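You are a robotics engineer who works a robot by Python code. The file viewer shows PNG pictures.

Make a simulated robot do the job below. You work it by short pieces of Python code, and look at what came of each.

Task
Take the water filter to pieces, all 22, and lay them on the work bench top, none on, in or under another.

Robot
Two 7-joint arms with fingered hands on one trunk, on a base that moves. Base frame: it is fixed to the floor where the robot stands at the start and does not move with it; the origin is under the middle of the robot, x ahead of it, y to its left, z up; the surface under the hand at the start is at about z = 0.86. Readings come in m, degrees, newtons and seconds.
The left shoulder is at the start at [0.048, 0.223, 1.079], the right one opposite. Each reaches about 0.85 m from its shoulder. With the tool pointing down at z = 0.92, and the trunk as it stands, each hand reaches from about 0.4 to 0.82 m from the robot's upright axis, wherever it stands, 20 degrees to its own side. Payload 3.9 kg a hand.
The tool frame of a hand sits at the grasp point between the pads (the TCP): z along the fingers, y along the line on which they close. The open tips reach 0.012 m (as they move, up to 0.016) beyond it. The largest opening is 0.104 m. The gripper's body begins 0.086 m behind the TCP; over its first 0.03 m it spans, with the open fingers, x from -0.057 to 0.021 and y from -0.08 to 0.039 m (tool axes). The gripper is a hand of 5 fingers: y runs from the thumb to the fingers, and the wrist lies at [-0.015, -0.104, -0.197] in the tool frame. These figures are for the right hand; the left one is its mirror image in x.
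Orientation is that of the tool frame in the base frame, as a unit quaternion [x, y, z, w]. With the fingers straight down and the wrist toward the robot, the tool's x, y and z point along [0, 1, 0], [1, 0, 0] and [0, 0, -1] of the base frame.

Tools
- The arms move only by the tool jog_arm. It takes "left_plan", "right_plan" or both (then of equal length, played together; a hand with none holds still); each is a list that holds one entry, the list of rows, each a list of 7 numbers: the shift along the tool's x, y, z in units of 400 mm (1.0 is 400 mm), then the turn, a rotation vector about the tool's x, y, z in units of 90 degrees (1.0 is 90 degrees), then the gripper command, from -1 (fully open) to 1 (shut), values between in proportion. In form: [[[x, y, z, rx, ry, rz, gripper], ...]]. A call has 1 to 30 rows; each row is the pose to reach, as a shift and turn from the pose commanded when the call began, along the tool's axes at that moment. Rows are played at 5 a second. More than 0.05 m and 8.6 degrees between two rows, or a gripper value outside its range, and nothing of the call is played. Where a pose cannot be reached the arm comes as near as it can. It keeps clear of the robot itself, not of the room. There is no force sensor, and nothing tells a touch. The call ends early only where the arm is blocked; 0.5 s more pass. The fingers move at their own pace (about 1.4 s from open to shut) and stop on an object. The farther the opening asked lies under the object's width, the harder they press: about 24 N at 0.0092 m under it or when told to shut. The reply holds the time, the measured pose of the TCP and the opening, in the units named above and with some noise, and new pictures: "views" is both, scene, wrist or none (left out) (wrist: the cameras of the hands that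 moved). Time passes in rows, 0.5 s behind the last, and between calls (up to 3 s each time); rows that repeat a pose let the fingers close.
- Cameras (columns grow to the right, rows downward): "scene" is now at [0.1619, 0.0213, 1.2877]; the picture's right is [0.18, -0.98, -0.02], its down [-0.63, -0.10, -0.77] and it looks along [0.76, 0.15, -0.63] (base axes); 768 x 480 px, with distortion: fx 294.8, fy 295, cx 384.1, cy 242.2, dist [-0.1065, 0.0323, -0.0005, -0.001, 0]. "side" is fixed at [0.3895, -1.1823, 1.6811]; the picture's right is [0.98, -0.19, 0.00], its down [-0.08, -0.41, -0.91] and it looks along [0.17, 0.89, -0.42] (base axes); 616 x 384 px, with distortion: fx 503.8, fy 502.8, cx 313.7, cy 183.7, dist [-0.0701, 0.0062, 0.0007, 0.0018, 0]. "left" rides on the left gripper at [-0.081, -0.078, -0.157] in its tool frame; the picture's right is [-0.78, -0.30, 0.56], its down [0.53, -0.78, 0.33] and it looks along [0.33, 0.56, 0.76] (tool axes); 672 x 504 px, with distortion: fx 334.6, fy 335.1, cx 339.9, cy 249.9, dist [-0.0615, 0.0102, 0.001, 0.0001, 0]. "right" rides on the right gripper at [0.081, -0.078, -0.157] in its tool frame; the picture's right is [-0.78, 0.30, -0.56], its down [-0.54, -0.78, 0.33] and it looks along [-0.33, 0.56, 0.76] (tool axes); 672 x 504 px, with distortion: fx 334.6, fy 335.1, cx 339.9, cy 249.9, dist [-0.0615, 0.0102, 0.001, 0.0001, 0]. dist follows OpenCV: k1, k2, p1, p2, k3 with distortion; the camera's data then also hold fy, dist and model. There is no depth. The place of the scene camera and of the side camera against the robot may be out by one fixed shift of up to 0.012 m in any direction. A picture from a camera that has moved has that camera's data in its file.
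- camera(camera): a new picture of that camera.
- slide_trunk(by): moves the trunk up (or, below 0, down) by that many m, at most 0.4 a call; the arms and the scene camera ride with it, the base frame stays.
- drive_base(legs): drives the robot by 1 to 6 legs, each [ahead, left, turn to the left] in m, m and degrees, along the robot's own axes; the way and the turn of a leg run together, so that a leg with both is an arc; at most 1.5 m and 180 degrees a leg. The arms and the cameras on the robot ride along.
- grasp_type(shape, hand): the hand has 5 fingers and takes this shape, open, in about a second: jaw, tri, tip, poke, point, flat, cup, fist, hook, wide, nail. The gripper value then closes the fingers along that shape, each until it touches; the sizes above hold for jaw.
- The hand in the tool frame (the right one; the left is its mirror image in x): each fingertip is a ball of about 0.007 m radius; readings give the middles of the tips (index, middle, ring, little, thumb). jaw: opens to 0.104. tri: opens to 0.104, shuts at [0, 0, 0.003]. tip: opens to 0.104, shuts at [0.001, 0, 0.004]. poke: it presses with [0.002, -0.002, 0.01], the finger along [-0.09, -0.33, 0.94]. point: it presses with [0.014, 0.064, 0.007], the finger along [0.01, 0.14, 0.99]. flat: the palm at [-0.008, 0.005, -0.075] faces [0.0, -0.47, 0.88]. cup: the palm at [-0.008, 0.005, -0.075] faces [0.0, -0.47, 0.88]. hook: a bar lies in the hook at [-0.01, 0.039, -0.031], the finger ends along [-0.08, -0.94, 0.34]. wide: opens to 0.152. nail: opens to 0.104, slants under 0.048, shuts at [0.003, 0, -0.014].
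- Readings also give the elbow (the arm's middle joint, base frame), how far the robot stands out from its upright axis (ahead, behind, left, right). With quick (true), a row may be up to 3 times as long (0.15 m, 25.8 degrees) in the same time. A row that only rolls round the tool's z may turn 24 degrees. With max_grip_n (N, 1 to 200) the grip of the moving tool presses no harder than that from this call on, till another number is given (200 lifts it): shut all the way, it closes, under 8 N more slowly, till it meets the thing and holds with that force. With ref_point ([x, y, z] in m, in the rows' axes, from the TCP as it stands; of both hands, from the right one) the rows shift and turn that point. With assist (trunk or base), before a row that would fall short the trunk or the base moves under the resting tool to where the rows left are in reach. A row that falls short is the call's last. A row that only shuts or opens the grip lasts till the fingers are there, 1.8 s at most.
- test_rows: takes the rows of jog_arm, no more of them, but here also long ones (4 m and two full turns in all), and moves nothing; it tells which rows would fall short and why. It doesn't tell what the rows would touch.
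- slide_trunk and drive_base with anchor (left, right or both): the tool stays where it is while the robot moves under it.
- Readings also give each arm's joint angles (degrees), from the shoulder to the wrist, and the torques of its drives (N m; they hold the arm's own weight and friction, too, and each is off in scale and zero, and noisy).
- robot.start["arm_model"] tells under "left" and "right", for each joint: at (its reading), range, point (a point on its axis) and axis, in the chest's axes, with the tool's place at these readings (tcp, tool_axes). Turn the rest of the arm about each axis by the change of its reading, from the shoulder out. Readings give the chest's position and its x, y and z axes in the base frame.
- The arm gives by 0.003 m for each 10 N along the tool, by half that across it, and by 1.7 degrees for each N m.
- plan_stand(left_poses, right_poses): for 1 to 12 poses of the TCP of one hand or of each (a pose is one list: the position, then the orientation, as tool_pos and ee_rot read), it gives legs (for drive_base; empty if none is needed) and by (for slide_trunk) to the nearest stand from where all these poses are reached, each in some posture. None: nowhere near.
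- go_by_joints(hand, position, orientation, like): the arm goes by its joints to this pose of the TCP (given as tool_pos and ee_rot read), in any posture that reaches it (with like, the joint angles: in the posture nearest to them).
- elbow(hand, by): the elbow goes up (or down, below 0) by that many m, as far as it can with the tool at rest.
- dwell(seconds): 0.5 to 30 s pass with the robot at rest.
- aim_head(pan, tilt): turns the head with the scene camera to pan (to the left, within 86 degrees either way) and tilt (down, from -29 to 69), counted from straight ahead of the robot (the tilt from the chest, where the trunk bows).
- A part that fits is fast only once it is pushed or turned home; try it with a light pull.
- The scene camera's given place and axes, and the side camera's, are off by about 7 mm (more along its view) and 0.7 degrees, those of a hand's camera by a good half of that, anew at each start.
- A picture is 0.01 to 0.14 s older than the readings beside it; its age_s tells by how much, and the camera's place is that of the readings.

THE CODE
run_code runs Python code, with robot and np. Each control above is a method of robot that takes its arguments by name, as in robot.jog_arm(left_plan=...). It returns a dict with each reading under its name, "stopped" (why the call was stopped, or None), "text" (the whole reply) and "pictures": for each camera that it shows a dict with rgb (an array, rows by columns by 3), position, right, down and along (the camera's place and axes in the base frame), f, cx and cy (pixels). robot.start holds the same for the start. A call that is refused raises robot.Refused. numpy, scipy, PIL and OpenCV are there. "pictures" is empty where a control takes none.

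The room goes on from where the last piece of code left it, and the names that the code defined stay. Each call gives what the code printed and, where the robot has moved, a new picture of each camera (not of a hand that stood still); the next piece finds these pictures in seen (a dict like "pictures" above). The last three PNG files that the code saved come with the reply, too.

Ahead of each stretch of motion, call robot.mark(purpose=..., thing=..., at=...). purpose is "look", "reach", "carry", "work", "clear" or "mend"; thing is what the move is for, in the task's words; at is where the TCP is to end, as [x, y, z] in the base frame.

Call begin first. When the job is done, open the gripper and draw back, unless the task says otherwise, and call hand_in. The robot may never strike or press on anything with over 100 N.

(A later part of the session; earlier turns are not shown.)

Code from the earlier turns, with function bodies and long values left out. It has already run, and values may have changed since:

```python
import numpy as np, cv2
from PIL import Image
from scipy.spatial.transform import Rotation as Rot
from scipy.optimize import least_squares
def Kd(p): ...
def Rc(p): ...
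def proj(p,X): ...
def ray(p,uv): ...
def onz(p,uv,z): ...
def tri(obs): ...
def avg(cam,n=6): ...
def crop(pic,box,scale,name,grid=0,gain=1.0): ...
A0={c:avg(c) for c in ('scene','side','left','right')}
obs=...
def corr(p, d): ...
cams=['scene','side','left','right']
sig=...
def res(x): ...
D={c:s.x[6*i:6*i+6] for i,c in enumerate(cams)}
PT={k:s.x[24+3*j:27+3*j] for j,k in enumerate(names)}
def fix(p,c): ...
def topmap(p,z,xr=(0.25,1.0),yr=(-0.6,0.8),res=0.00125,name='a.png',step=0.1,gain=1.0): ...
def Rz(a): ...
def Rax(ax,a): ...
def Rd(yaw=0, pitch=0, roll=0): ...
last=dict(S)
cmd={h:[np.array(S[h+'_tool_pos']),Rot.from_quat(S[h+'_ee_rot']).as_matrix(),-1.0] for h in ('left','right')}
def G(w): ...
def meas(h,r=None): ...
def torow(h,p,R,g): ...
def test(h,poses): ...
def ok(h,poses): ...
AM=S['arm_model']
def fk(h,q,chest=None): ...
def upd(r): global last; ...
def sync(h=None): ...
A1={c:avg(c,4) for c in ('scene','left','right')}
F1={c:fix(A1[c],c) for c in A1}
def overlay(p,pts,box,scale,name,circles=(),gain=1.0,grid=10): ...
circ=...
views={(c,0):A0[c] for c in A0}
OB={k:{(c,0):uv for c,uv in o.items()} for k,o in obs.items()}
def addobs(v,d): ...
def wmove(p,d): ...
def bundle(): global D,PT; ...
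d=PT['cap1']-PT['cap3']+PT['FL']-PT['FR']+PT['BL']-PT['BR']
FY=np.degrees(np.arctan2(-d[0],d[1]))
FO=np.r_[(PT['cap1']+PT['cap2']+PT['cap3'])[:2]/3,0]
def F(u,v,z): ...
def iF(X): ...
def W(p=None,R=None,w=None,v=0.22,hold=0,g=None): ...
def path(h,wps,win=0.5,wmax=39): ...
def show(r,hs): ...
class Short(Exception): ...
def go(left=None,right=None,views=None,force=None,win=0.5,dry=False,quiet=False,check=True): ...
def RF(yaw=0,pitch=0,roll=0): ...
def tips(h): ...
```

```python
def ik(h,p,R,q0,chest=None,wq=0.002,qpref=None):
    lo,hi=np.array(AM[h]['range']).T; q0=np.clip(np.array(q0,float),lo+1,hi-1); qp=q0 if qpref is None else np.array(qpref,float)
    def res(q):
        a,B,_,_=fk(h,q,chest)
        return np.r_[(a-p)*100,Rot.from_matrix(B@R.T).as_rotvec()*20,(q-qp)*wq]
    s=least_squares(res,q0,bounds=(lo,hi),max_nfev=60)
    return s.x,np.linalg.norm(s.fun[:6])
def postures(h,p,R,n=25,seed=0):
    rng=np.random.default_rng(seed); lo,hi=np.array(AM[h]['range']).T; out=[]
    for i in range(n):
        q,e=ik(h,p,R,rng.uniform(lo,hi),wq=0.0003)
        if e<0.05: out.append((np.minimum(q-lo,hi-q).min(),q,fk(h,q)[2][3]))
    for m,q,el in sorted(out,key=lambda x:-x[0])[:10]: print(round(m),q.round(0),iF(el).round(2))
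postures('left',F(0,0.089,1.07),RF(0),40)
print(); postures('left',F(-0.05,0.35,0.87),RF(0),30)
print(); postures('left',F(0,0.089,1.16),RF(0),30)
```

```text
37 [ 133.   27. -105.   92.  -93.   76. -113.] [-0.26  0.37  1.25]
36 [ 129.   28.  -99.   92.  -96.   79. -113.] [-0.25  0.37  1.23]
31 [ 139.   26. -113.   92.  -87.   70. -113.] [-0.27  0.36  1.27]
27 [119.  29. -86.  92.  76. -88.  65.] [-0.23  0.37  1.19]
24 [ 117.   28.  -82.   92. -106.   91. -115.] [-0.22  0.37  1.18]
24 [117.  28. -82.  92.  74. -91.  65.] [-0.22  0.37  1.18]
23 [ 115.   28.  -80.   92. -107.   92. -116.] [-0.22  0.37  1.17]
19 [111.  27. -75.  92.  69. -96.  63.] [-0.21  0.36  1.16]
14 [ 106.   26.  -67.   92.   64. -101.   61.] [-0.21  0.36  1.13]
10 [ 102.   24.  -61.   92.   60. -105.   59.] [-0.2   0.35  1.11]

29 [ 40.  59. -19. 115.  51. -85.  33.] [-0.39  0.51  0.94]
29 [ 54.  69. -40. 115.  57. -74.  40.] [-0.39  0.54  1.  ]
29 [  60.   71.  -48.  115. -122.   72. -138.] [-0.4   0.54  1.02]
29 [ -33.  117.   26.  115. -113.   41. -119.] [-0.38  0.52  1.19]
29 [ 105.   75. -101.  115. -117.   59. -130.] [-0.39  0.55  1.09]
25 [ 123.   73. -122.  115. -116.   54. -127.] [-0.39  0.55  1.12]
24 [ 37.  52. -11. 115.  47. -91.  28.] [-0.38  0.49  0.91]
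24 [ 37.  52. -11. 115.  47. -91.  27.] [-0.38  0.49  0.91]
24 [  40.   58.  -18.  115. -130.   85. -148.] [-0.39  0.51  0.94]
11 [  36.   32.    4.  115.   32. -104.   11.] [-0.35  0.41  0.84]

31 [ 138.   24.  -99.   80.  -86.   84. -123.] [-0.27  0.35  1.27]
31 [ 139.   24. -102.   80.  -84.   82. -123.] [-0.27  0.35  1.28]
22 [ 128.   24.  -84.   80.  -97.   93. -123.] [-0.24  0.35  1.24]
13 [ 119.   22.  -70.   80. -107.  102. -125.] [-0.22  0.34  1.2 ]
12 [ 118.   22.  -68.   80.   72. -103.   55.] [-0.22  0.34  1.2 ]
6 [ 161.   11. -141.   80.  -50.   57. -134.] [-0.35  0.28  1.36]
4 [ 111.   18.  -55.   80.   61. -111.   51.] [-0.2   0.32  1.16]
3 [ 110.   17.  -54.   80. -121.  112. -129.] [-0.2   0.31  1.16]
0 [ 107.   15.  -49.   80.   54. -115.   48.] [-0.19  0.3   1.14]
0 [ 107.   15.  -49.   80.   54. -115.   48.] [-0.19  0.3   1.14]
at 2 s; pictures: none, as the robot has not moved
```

```python
q0=np.array(last['left_joint angles'])
for zz in (1.08,1.10):
    qt,e=ik('left',F(0,0.089,zz),RF(0),[125,28,-93,92,81,-83,66]); print(qt.round(0),e)
    for s_ in np.linspace(0,1,9):
        p,R,pts,_=fk('left',q0+(qt-q0)*s_); print(iF(p).round(3),(R[:,2]).round(2),iF(pts[3]).round(2))
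for mid in (F(-0.12,0.35,1.06),F(-0.08,0.36,1.08),F(-0.05,0.3,1.07),F(-0.15,0.38,1.02)):
    go(left=[W(mid,RF(0),w=0.085),W(F(0,0.089,1.07),RF(0))],dry=True)
```

```text
[126.  28. -93.  91.  81. -84.  65.] 2.8402068183281897e-05
[-0.183  0.409  1.181] [ 0. -0. -1.] [-0.51  0.54  1.21]
[-0.17   0.444  1.142] [ 0.08 -0.21 -0.97] [-0.51  0.56  1.15]
[-0.142  0.441  1.098] [ 0.13 -0.38 -0.91] [-0.49  0.57  1.1 ]
[-0.103  0.404  1.064] [ 0.12 -0.51 -0.85] [-0.44  0.56  1.06]
[-0.064  0.339  1.047] [ 0.06 -0.57 -0.82] [-0.38  0.54  1.05]
[-0.035  0.261  1.045] [-0.01 -0.55 -0.84] [-0.32  0.51  1.06]
[-0.019  0.185  1.052] [-0.06 -0.44 -0.89] [-0.27  0.47  1.1 ]
[-0.01   0.125  1.062] [-0.06 -0.25 -0.97] [-0.24  0.42  1.15]
[-0.     0.089  1.08 ] [ 0. -0. -1.] [-0.24  0.37  1.22]
[127.  27. -92.  89.  83. -85.  63.] 0.00011780380047145423
[-0.183  0.409  1.181] [ 0. -0. -1.] [-0.51  0.54  1.21]
[-0.171  0.444  1.143] [ 0.09 -0.21 -0.97] [-0.51  0.56  1.15]
[-0.143  0.442  1.102] [ 0.13 -0.39 -0.91] [-0.49  0.57  1.1 ]
[-0.103  0.405  1.07 ] [ 0.12 -0.52 -0.85] [-0.44  0.56  1.06]
[-0.064  0.341  1.055] [ 0.06 -0.58 -0.81] [-0.38  0.54  1.05]
[-0.034  0.263  1.055] [-0.01 -0.56 -0.83] [-0.32  0.51  1.06]
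[-0.017  0.186  1.065] [-0.06 -0.45 -0.89] [-0.27  0.47  1.1 ]
[-0.009  0.126  1.079] [-0.06 -0.26 -0.96] [-0.24  0.42  1.16]
[-0.     0.089  1.1  ] [ 0. -0. -1.] [-0.24  0.36  1.23]
13 rows; left hand would fall short: row 12, 13 (row 12: joint 2 at its end (1 is at the shoulder); short by 0.023 m and 0.0 degrees; another posture of the arm reaches the last pose; with assist the robot looks for a place from which the rows are in reach)
left fingertips at the last pose, as now bent (base frame): [[0.568, 0.348, 1.067], [0.564, 0.364, 1.066], [0.559, 0.381, 1.07], [0.552, 0.394, 1.089], [0.455, 0.318, 1.068]]
13 rows; left hand would fall short: row 12, 13 (row 12: joint 2 at its end (1 is at the shoulder); short by 0.024 m and 0.0 degrees; another posture of the arm reaches the last pose; with assist the robot looks for a place from which the rows are in reach)
left fingertips at the last pose, as now bent (base frame): [[0.568, 0.348, 1.067], [0.564, 0.364, 1.066], [0.559, 0.381, 1.07], [0.552, 0.394, 1.089], [0.455, 0.318, 1.068]]
13 rows; left hand would fall short: row 12, 13 (row 12: joint 2 at its end (1 is at the shoulder); short by 0.025 m and 0.0 degrees; another posture of the arm reaches the last pose; with assist the robot looks for a place from which the rows are in reach)
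left fingertips at the last pose, as now bent (base frame): [[0.568, 0.348, 1.067], [0.564, 0.364, 1.066], [0.559, 0.381, 1.07], [0.552, 0.394, 1.089], [0.455, 0.318, 1.068]]
14 rows; left hand would fall short: row 13, 14 (row 13: joint 2 at its end (1 is at the shoulder); short by 0.023 m and 0.0 degrees; another posture of the arm reaches the last pose; with assist the robot looks for a place from which the rows are in reach)
left fingertips at the last pose, as now bent (base frame): [[0.568, 0.348, 1.067], [0.564, 0.364, 1.066], [0.559, 0.381, 1.07], [0.552, 0.394, 1.089], [0.455, 0.318, 1.068]]
at 2 s; pictures: scene, side
```

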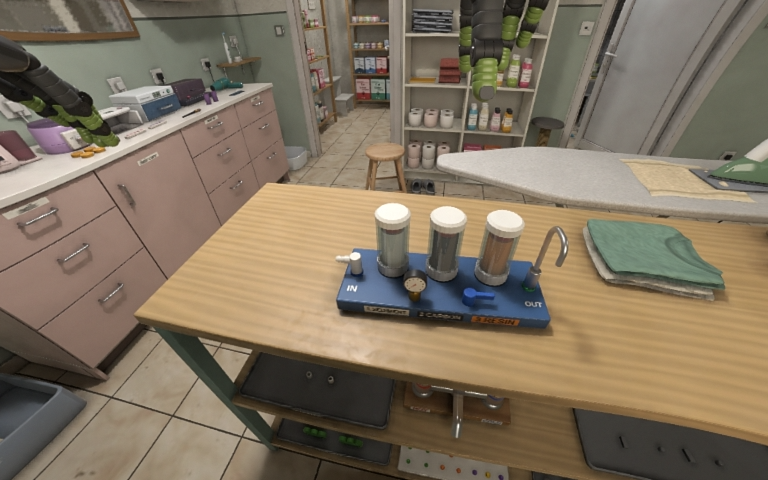

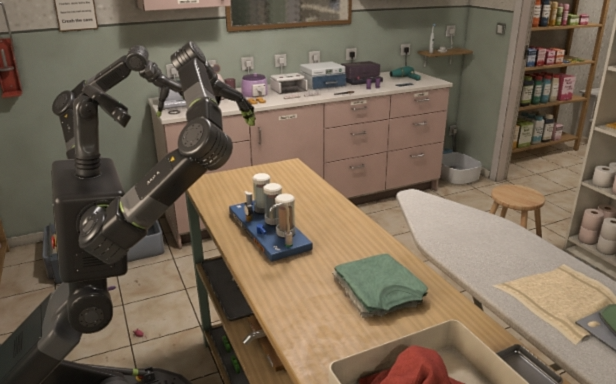

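```python
robot.mark(purpose='reach',thing='spout of the water filter',at=F(-0.022,-0.153,0.972).round(3).tolist())
r=upd(robot.grasp_type(shape='tri',hand='right')); print(r['right_fingertips'],r['right_width'])
r=go(right=[W(F(-0.04,-0.2,1.13),RF(0,0,42),w=0.036),W(F(-0.022,-0.225,1.02),RF(0,0,70)),W(F(-0.022,-0.195,0.979),RF(0,0,80),v=0.12)])
print(r['right_fingertips'],tips('right'))
```

```text
[[0.0097, 0.0579, 0.0027], [-0.0089, 0.0595, 0.0037], [-0.0252, -0.0073, -0.0499], [-0.0364, -0.0081, -0.0557], [-0.0002, -0.0606, 0.002]] 0.1018
t6.9 right F [-0.022  -0.1956  0.9804] err mm [ 0.  -0.6  1.4] deg [-0.1  0.1 -0.2] w 0.0361 q [55.4, 64.7, -48.9, 97.8, -39.3, 30.4, -164.0] tq [14.78, 4.94, 7.0, 2.63, 0.63, -0.74, -0.04]
[[0.009, 0.0245, 0.0039], [-0.0072, 0.0244, 0.0043], [-0.025, -0.0073, -0.056], [-0.0365, -0.0085, -0.0622], [0.0, -0.0257, 0.0034]] [[ 0.0026 -0.1902  0.9885]
 [ 0.0024 -0.1927  0.9725]
 [-0.0295 -0.255   0.9655]
 [-0.0307 -0.2631  0.9553]
 [-0.0477 -0.1921  0.9799]]
at 7 s; pictures: scene, right, side
```

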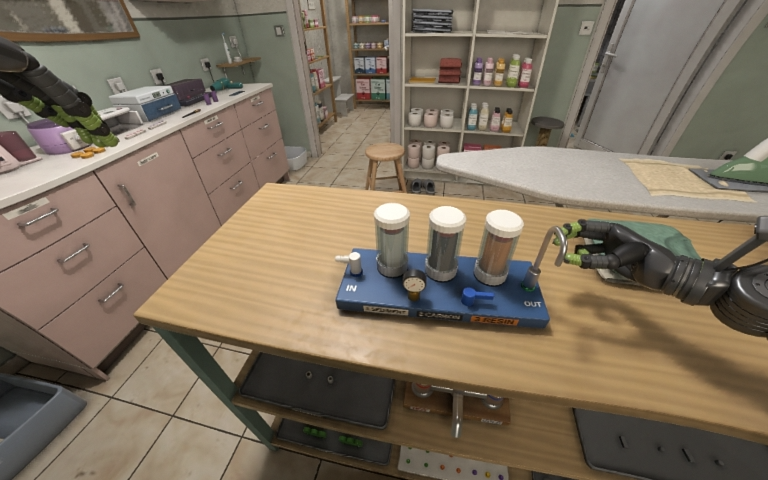

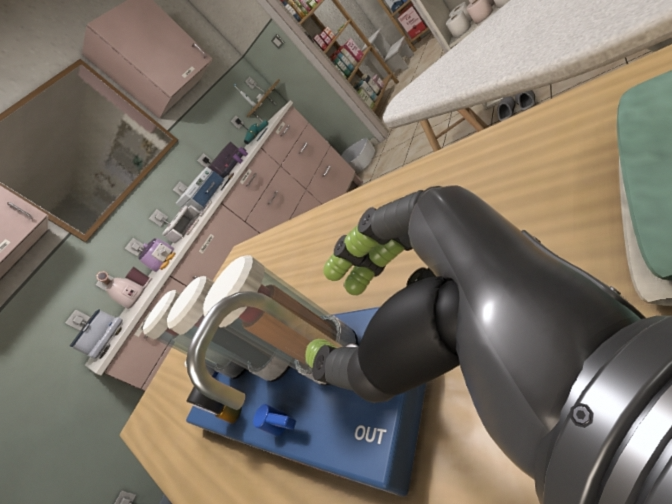

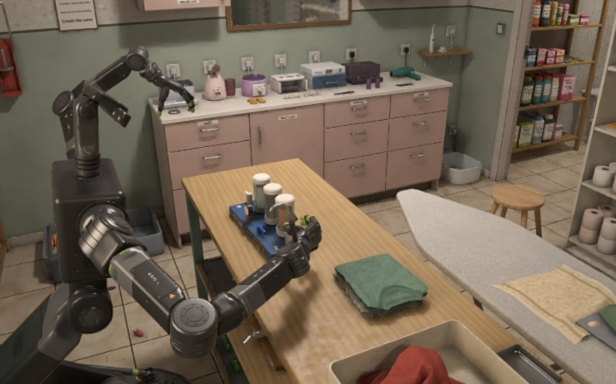

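```python
A2={c:avg(c,3) for c in ('scene','right')}
def tipsW(h):
    p,R=meas(h); return p+np.array(last[h+'_fingertips'])@R.T
sp=[F(-0.022,-0.153,z) for z in np.arange(0.896,1.031,0.01)]
pts=list(PT.values())+sp+list(tipsW('right')[[0,1,4]])
overlay(fix(A2['right'],'right'),pts,(170,220,430,504),4.6,'a.png')
overlay(fix(A2['scene'],'scene'),pts,(480,195,660,330),7,'b.png')
```

```text
at 7 s; pictures: a.png, b.png
```

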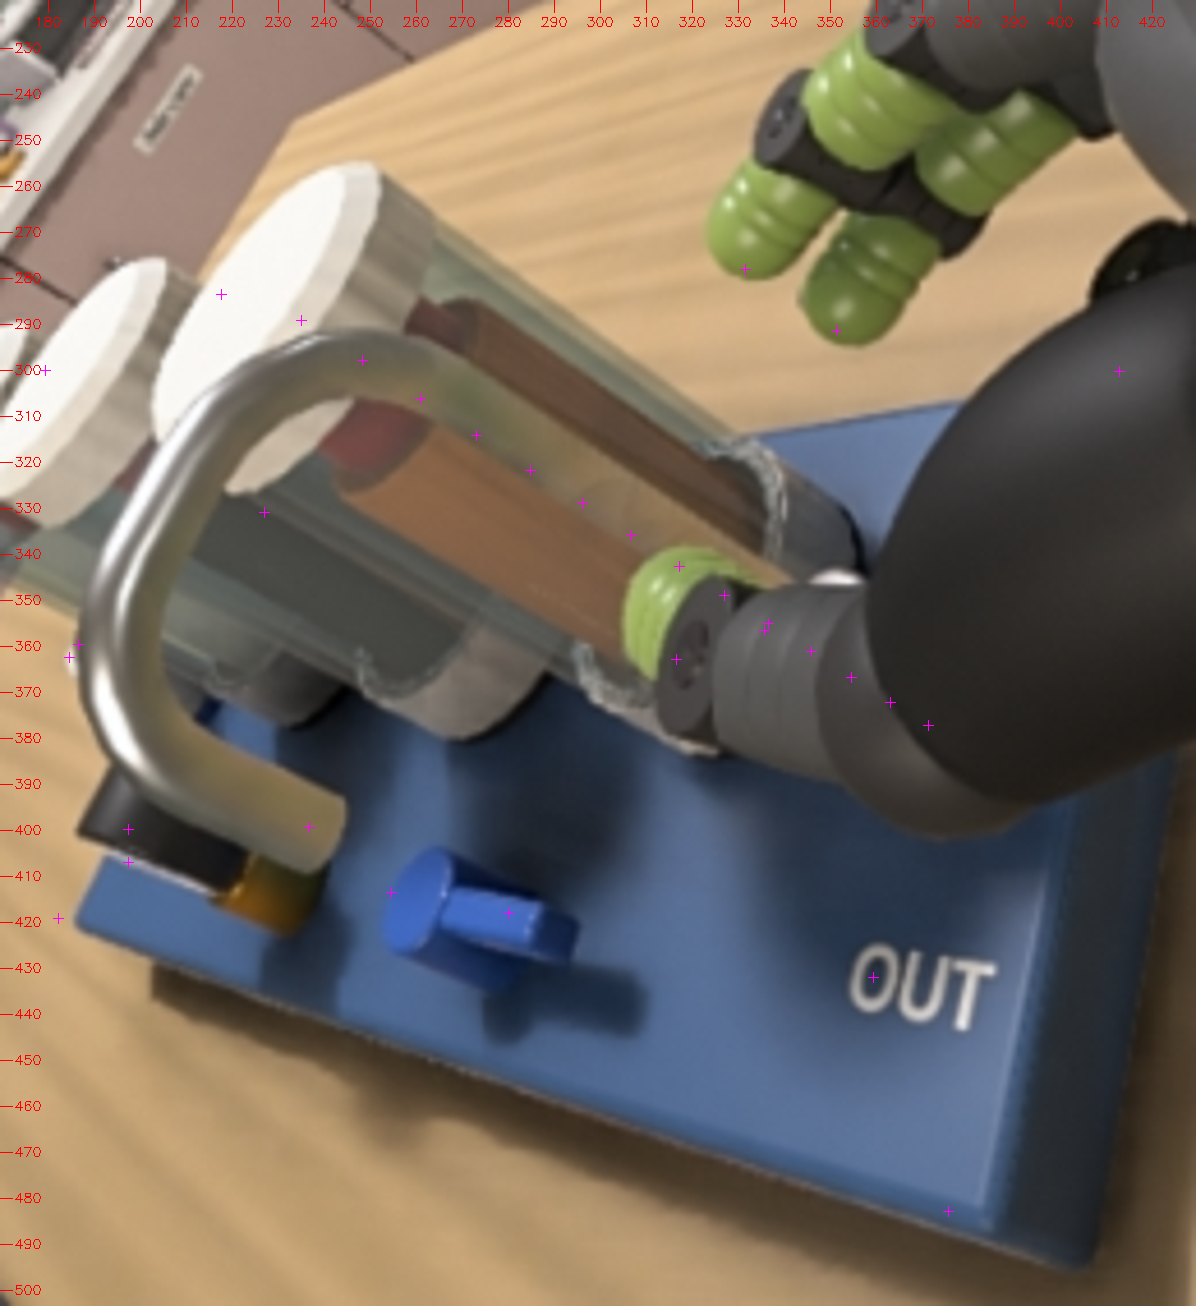

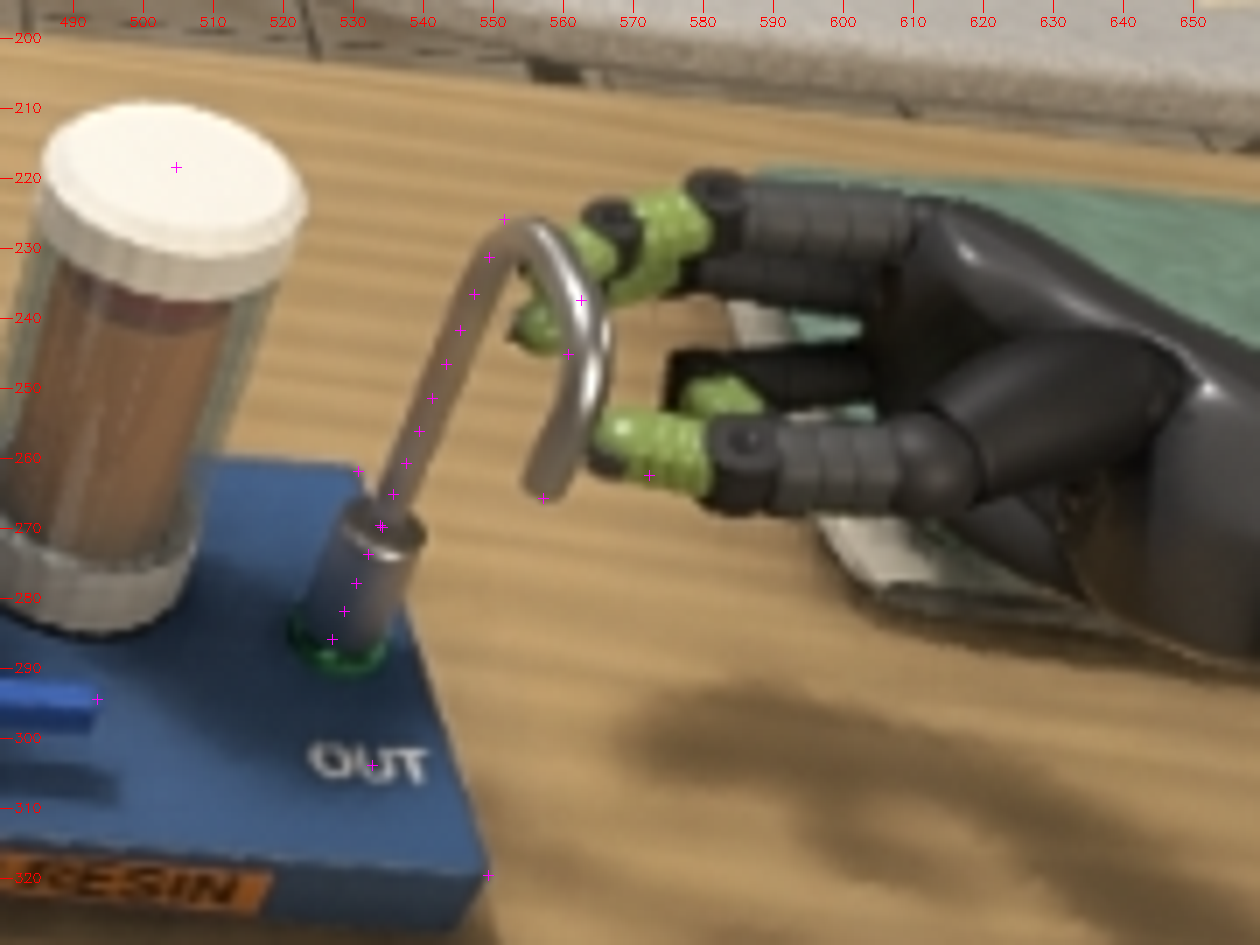

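```python
views[('right',2)]=A2['right']; views[('scene',2)]=A2['scene']
addobs(('right',2),dict(cap3=(225.6,284.7),lever=(260.8,414.9),lend=(285.4,420.2),OUT=(369.9,434.1),FR=(384.7,484.3),FL=(186,420.6),tip=(241.7,401.7)))
T=tipsW('right')
KN=[(('right',2),T[0],(334.3,268.5),1.5),(('right',2),T[1],(355.5,283.5),1.5),(('right',2),T[4],(318,351.5),2.5),(('scene',2),T[1],(557.4,241.2),0.8),(('scene',2),T[4],(568.4,257.4),0.8)]
print([ (proj(views[v],X)[0]-uv).round(1) for v,X,uv,s_ in KN])
def bundle(verbose=True):
    global D,PT
    names=list(OB); vs=list(views); nv=len(vs)
    X0=np.concatenate([tri([(fix(views[v],v[0]),uv) for v,uv in OB[k].items()])[0] for k in names])
    x0=np.r_[np.concatenate([D[c] for c in cams]),np.zeros(6*nv+3),X0]; o=24+6*nv+3
    def res(x):
        r=[x[6*i:6*i+6]/np.array(sig[c]) for i,c in enumerate(cams)]
        od=x[o-3:o]; C={}
        for j,v in enumerate(vs):
            i=cams.index(v[0]); e=x[24+6*j:30+6*j]; r.append(e/([.0005]*3+[.0012]*3))
            q=wmove(corr(views[v],x[6*i:6*i+6]),e)
            if v[1]==0 and v[0]!='side':
                q=wmove(q,np.r_[od[0]-od[2]*q['position'][1],od[1]+od[2]*q['position'][0],0,0,0,od[2]])
            C[v]=q
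        r.append(od/[.002,.002,.003])
        X=x[o:].reshape(-1,3)
        for v in vs:
            idx=[j for j,k in enumerate(names) if v in OB[k]]
            if idx: r.append(((proj(C[v],X[idx])-[OB[names[j]][v] for j in idx])/(0.5 if v[1]<2 else 1.0)).ravel())
        for v,Xk,uv,sg in KN: r.append((proj(C[v],Xk)[0]-uv)/sg)
        return np.concatenate(r)
    s=least_squares(res,x0,x_scale=0.01,loss='soft_l1',f_scale=2)
    D={c:s.x[6*i:6*i+6] for i,c in enumerate(cams)}
    for c in cams: print(c,D[c][:3].round(4),np.degrees(D[c][3:]).round(2))
    print('odo',s.x[o-3:o].round(4),'rms',s.fun[o:].std(),np.abs(s.fun[o:]).max(),'known',s.fun[-2*len(KN):].round(1))
    PT={k:s.x[o+3*j:o+3+3*j] for j,k in enumerate(names)}
    cov=np.linalg.inv(s.jac.T@s.jac); print('sd',np.sqrt(np.diag(cov))[o:o+3].round(4))
    if verbose:
        for k in PT: print(k,iF(PT[k]).round(4))
sig['left']=sig['right']=[.003,.003,.004]+[np.radians(.4)]*3
bundle()
```

```text
[array([1. , 5.1]), array([-0.3,  3.8]), array([2.3, 7.5]), array([-1.5,  4.6]), array([-1.7,  5.5])]
scene [-0.0029  0.0078  0.006 ] [0.07 0.19 0.12]
side [ 0.0004  0.0017 -0.0056] [0.14 0.1  0.26]
left [0.0042 0.0067 0.0006] [-0.46  0.63  0.09]
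right [ 0.0007  0.003  -0.0034] [0.13 0.04 0.43]
odo [ 0.0003 -0.0008  0.0006] rms 0.5274642417614854 1.6383160487728219 known [ 0.   0.6 -0.9 -0.5  0.9  0.5  0.5 -0.2  0.8  0.6]
sd [0.0012 0.0011 0.0011]
cap1 [-0.0032  0.0871  1.0143]
cap2 [-0.0044 -0.0022  1.0137]
cap3 [-0.0039 -0.092   1.0139]
inlet [-0.0254  0.152   0.9301]
BL [0.0421 0.1728 0.8886]
FL [-0.0935  0.173   0.8886]
IN [-0.0653  0.1522  0.8896]
gauge [-0.0799  0.0428  0.929 ]
lever [-0.0719 -0.0473  0.913 ]
FR [-0.0945 -0.1784  0.8874]
OUT [-0.0667 -0.1575  0.8896]
BR [ 0.0414 -0.1795  0.8878]
tip [-0.0814 -0.1573  0.9931]
sleeve [-0.028  -0.1564  0.9315]
barb [-0.0247  0.1865  0.9199]
lend [-0.0718 -0.0861  0.9121]
at 7 s; pictures: none, as the robot has not moved
```

```python
r=go(right=[W(F(-0.027,-0.156,0.967),v=0.07)],quiet=True)
r=go(right=[W(g=1,hold=0.1)],force=10,win=0.1); print(r['right_fingertips'])
B0={c:avg(c,2) for c in ('scene','right')}
robot.mark(purpose='work',thing='spout of the water filter',at=F(-0.027,-0.156,0.977).round(3).tolist())
r=go(right=[W(F(-0.027,-0.156,0.977),v=0.02)])
B1={c:avg(c,2) for c in ('scene','right')}
def pair(ps,box,scale,name,gain=1.0,grid=10):
    ims=[]
    for p in ps: crop(p,box,scale,name,grid,gain); ims.append(np.array(Image.open(name)))
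    Image.fromarray(np.concatenate(ims,1)).save(name)
pair([B0['scene'],B1['scene']],(490,205,600,335),6,'a.png')
pair([B0['right'],B1['right']],(200,220,460,504),2.6,'b.png')
```

```text
t10.5 right F [-0.0278 -0.1527  0.9691] err mm [-0.8  3.3  2.1] deg [-0.1  0.1 -0.2] w 0.0035 q [55.3, 62.5, -51.5, 102.7, -46.7, 24.0, -157.9] tq [16.28, 4.93, 6.82, 1.09, 0.22, -0.84, -0.01]
[[0.0081, 0.0079, 0.0049], [-0.0085, 0.0096, 0.0029], [-0.0246, -0.0075, -0.0577], [-0.0361, -0.0078, -0.0641], [-0.0004, -0.0053, 0.0015]]
t11.7 right F [-0.0281 -0.1513  0.9739] err mm [-1.1  4.7 -3.1] deg [-0.2  0.4  0. ] w 0.0024 q [56.7, 62.9, -52.3, 103.3, -47.5, 24.0, -155.9] tq [21.48, 5.66, 10.08, 2.12, 1.02, -2.23, 0.27]
at 12 s; pictures: scene, right, side, a.png, b.png
```

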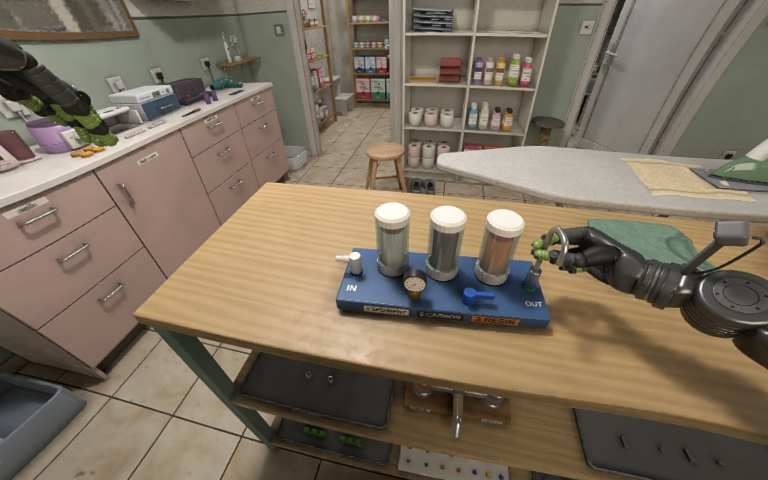

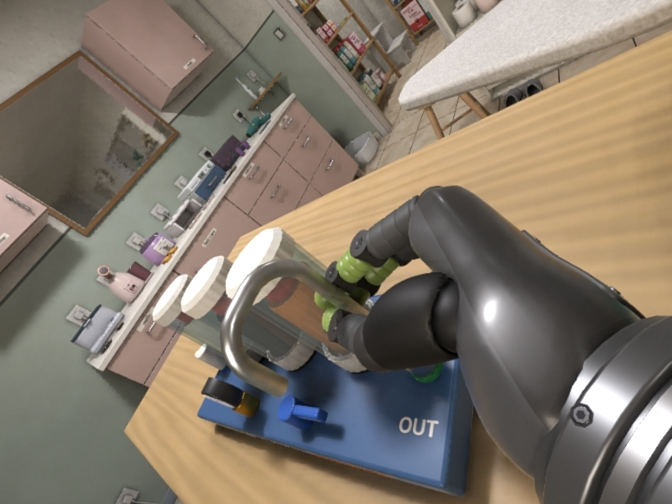

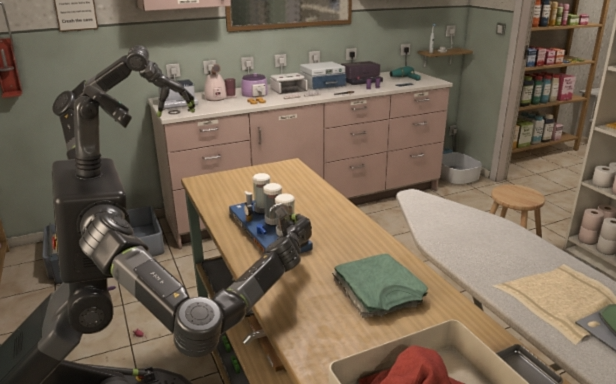

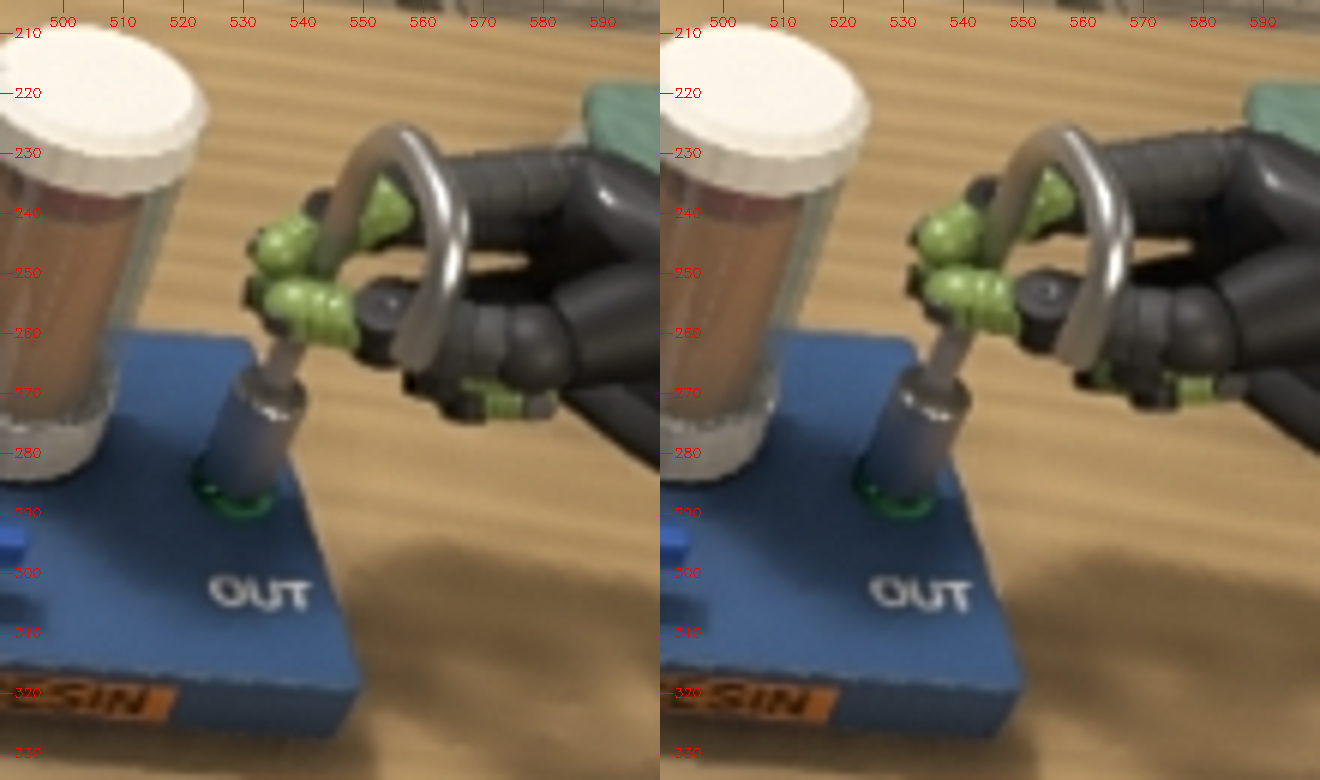

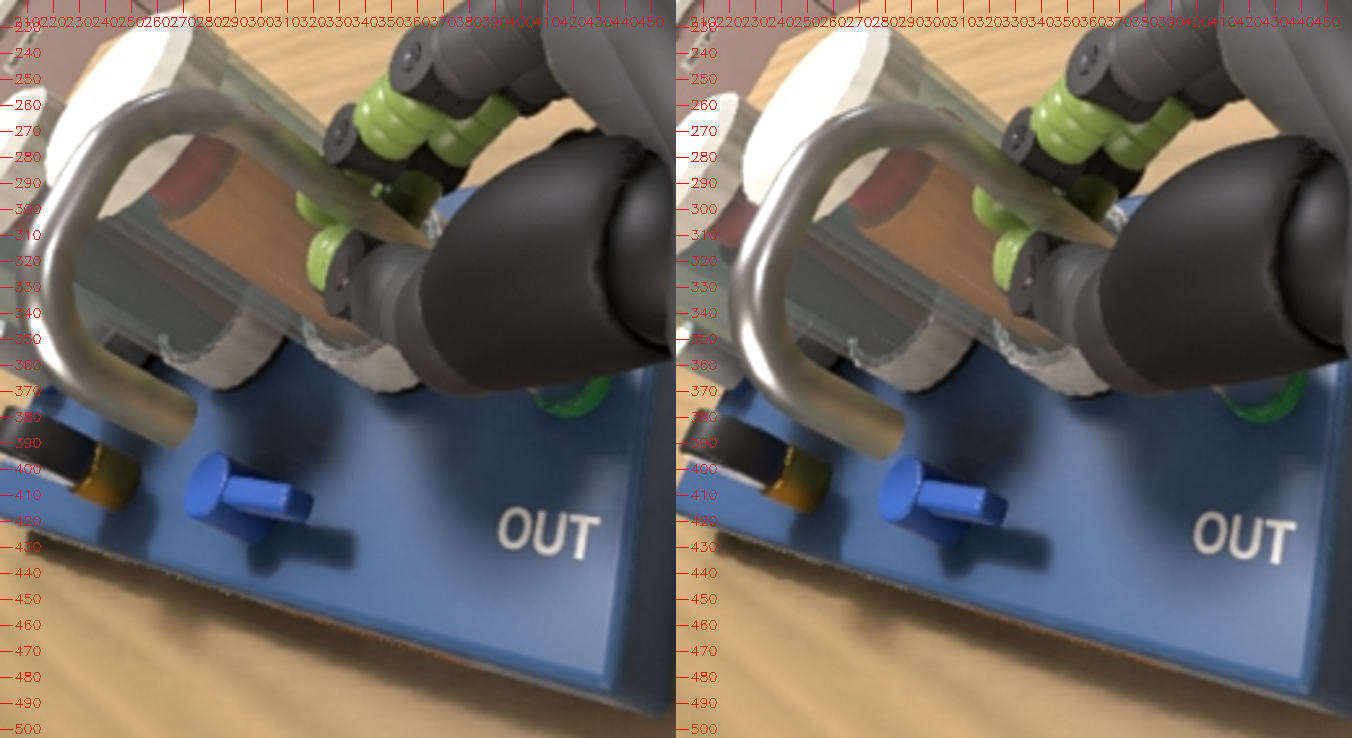

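```python
def jac(h,q):
    p,R,pts,axs=fk(h,q); return np.r_[np.cross(axs,p-pts).T,axs.T]
def wrench(h,q,dt,full=False):
    J=jac(h,q)
    if full: return np.linalg.lstsq(J.T,dt,rcond=None)[0]
    f=np.linalg.lstsq(J[:3].T,dt,rcond=None)[0]; return (f@Rz(FY)).round(1),(J[:3].T@f-dt).round(2)
t0=np.array([14.78,4.94,7.0,2.63,0.63,-0.74,-0.04]);t1=np.array([16.28,4.93,6.82,1.09,0.22,-0.84,-0.01]);t2=np.array([21.48,5.66,10.08,2.12,1.02,-2.23,0.27])
q=last['right_joint angles']
print(wrench('right',q,t1-t0),wrench('right',q,t2-t1),wrench('right',q,t2-t0))
r=robot.camera(camera='right'); print(r['text'])
```

```text
(array([4.6, 0.5, 0.2]), array([-0.95, -0.06,  0.69,  0.27,  0.33, -0.68,  0.03])) (array([-0.7, -1.9,  9. ]), array([-0.86, -0.34,  1.  , -0.22,  0.17,  0.42,  0.04])) (array([ 3.9, -1.3,  9.1]), array([-1.82, -0.41,  1.69,  0.05,  0.5 , -0.26,  0.07]))
taken
at 12 s; pictures: none, as the robot has not moved
```

```python
robot.mark(purpose='work',thing='spout of the water filter',at=F(-0.028,-0.154,0.988).round(3).tolist())
r=go(right=[W(F(-0.028,-0.154,0.978),hold=0.3),W(F(-0.028,-0.154,0.988),v=0.02)],force=24)
print(wrench('right',r['right_joint angles'],np.array(r['right_joint torques'])-t1),r['right_fingertips'])
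B2={c:avg(c,2) for c in ('scene','right')}
pair([B1['scene'],B2['scene']],(490,205,600,335),6,'a.png')
pair([B1['right'],B2['right']],(200,220,460,504),2.6,'b.png',grid=20)
```

```text
t13.3 right F [-0.0299 -0.1534  0.9876] err mm [-1.9  0.6 -0.4] deg [ 0.   0.2 -0.2] w 0.0007 q [58.6, 63.6, -52.8, 104.1, -48.4, 23.9, -153.5] tq [18.53, 4.43, 8.27, 1.28, 0.69, -1.69, -0.04]
(array([2.3, 1.2, 3.7]), array([-0.26, -0.1 ,  0.32, -0.05, -0.1 ,  0.14,  0.19])) [[0.0089, -0.0005, 0.0024], [-0.0111, 0.0033, -0.0002], [-0.0248, -0.0049, -0.065], [-0.0369, -0.0057, -0.07], [0.0005, 0.0065, -0.0021]]
at 13 s; pictures: scene, right, side, a.png, b.png
```

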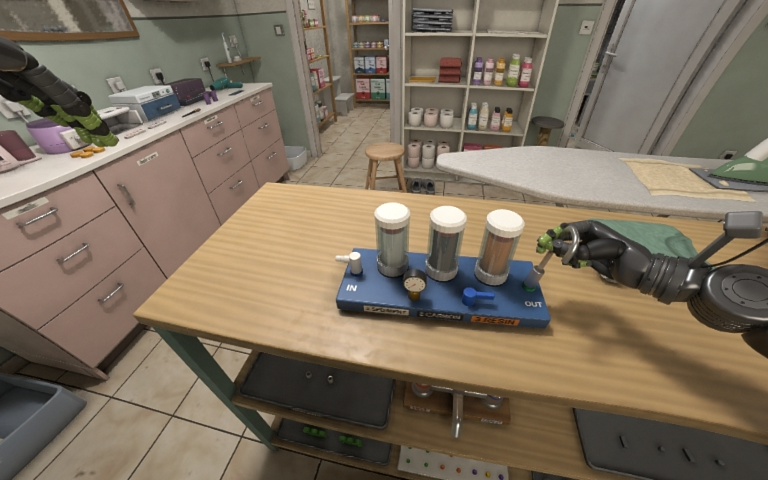

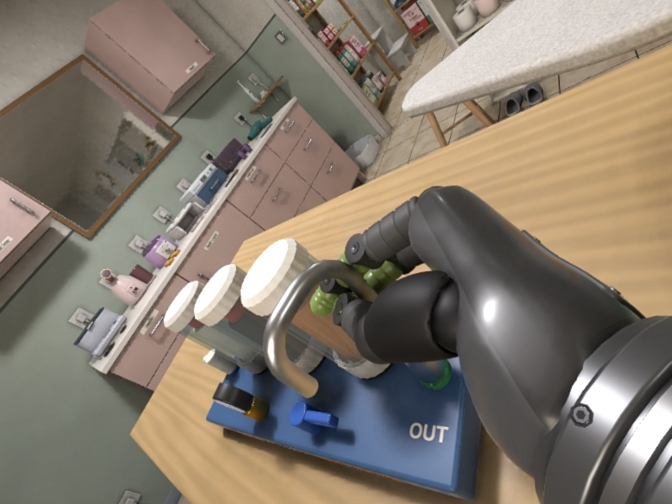

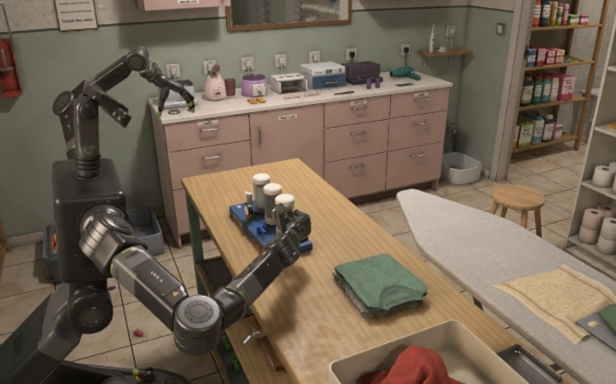

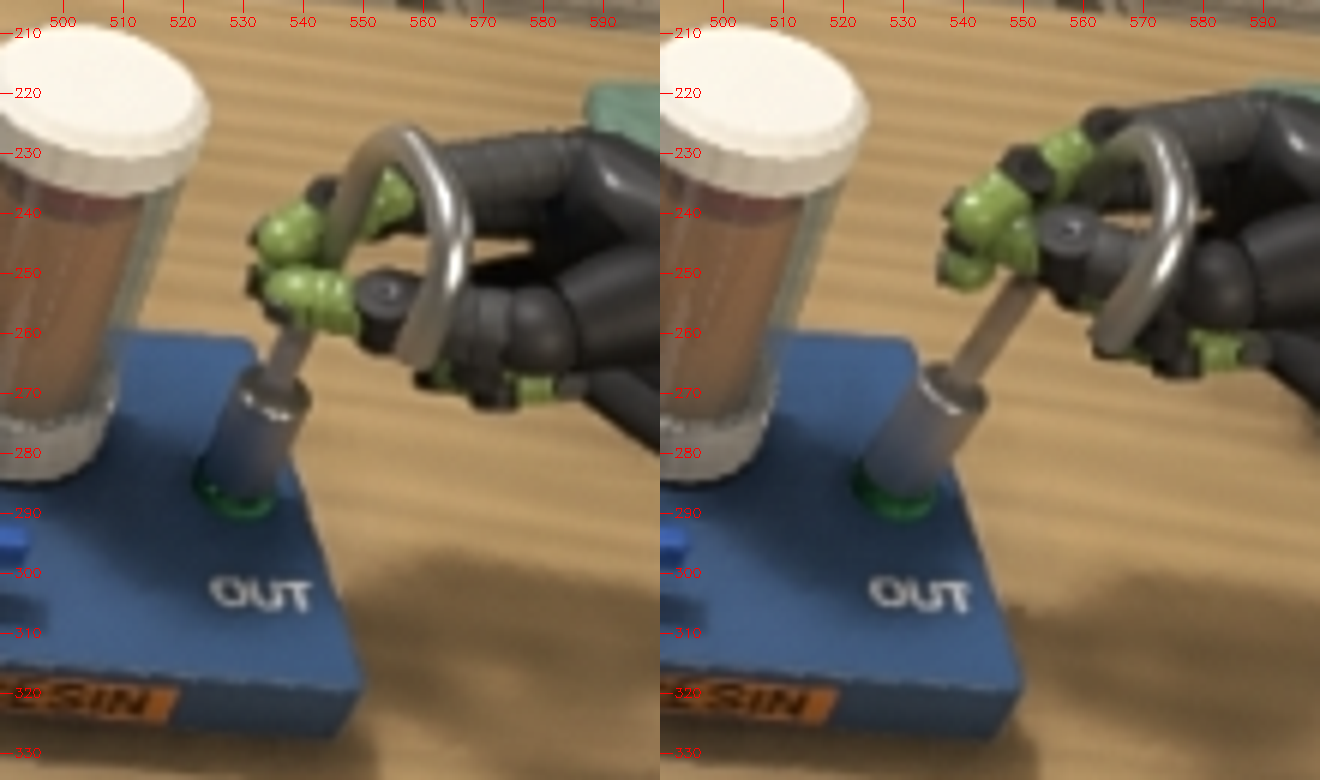

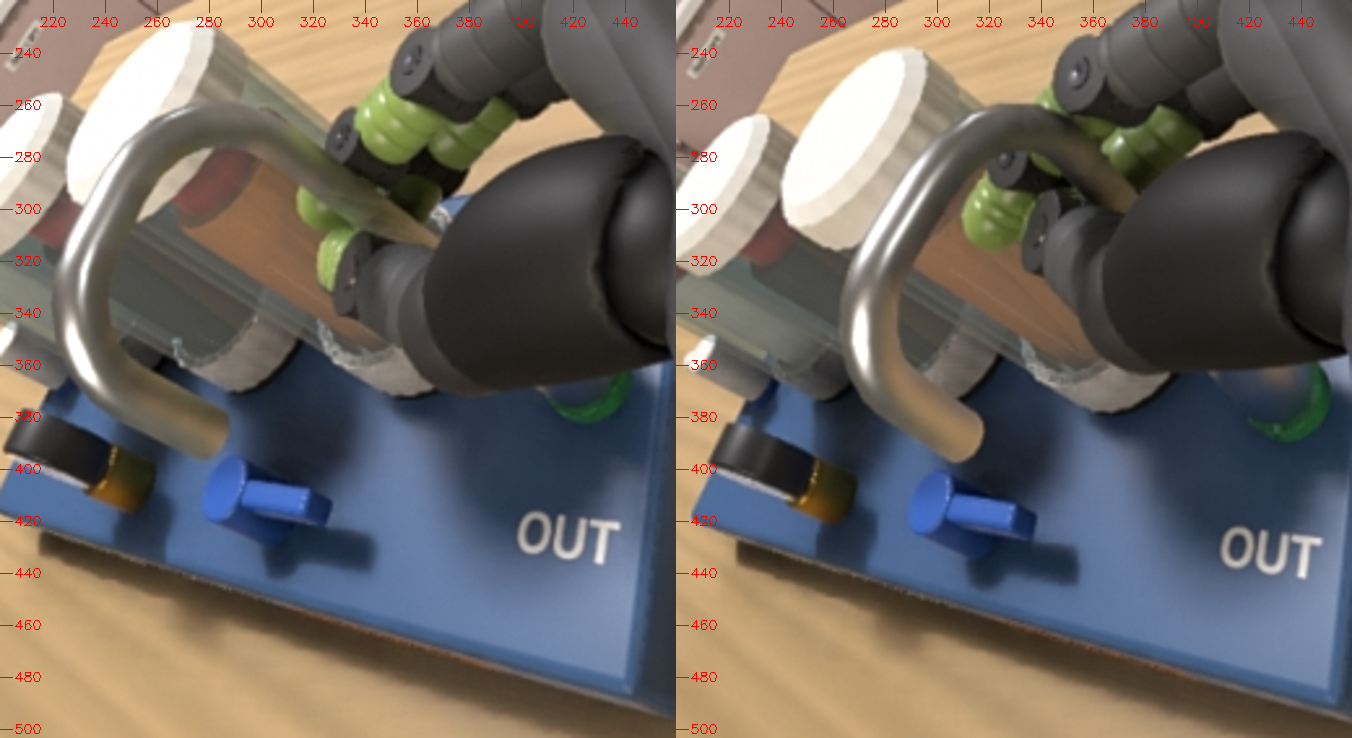

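```python
robot.mark(purpose='work',thing='spout of the water filter',at=F(-0.029,-0.142,1.01).round(3).tolist())
r=go(right=[W(F(-0.029,-0.142,0.992),v=0.03),W(F(-0.029,-0.142,1.008),v=0.025)])
print(wrench('right',r['right_joint angles'],np.array(r['right_joint torques'])-t1),r['right_fingertips'])
B3={c:avg(c,2) for c in ('scene','right')}
pair([B2['scene'],B3['scene']],(490,195,600,325),6,'a.png')
pair([B2['right'],B3['right']],(220,220,480,504),2.6,'b.png',grid=20)
```

```text
t15.4 right F [-0.0284 -0.142   1.0084] err mm [ 0.6 -0.   0.4] deg [-0.1  0.2 -0.3] w 0.0002 q [63.9, 63.8, -56.3, 105.9, -52.7, 22.4, -146.5] tq [15.66, 4.13, 7.0, 1.84, 0.47, -0.96, -0.03]
(array([-0.2,  1.7, -0.1]), array([ 0.54,  0.05, -0.41, -0.09, -0.21,  0.29,  0.01])) [[0.0096, 0.0005, 0.0015], [-0.0096, 0.0037, 0.0005], [-0.0254, -0.0037, -0.0658], [-0.0371, -0.0063, -0.0718], [0.0012, 0.0075, -0.0025]]
at 15 s; pictures: scene, right, side, a.png, b.png
```

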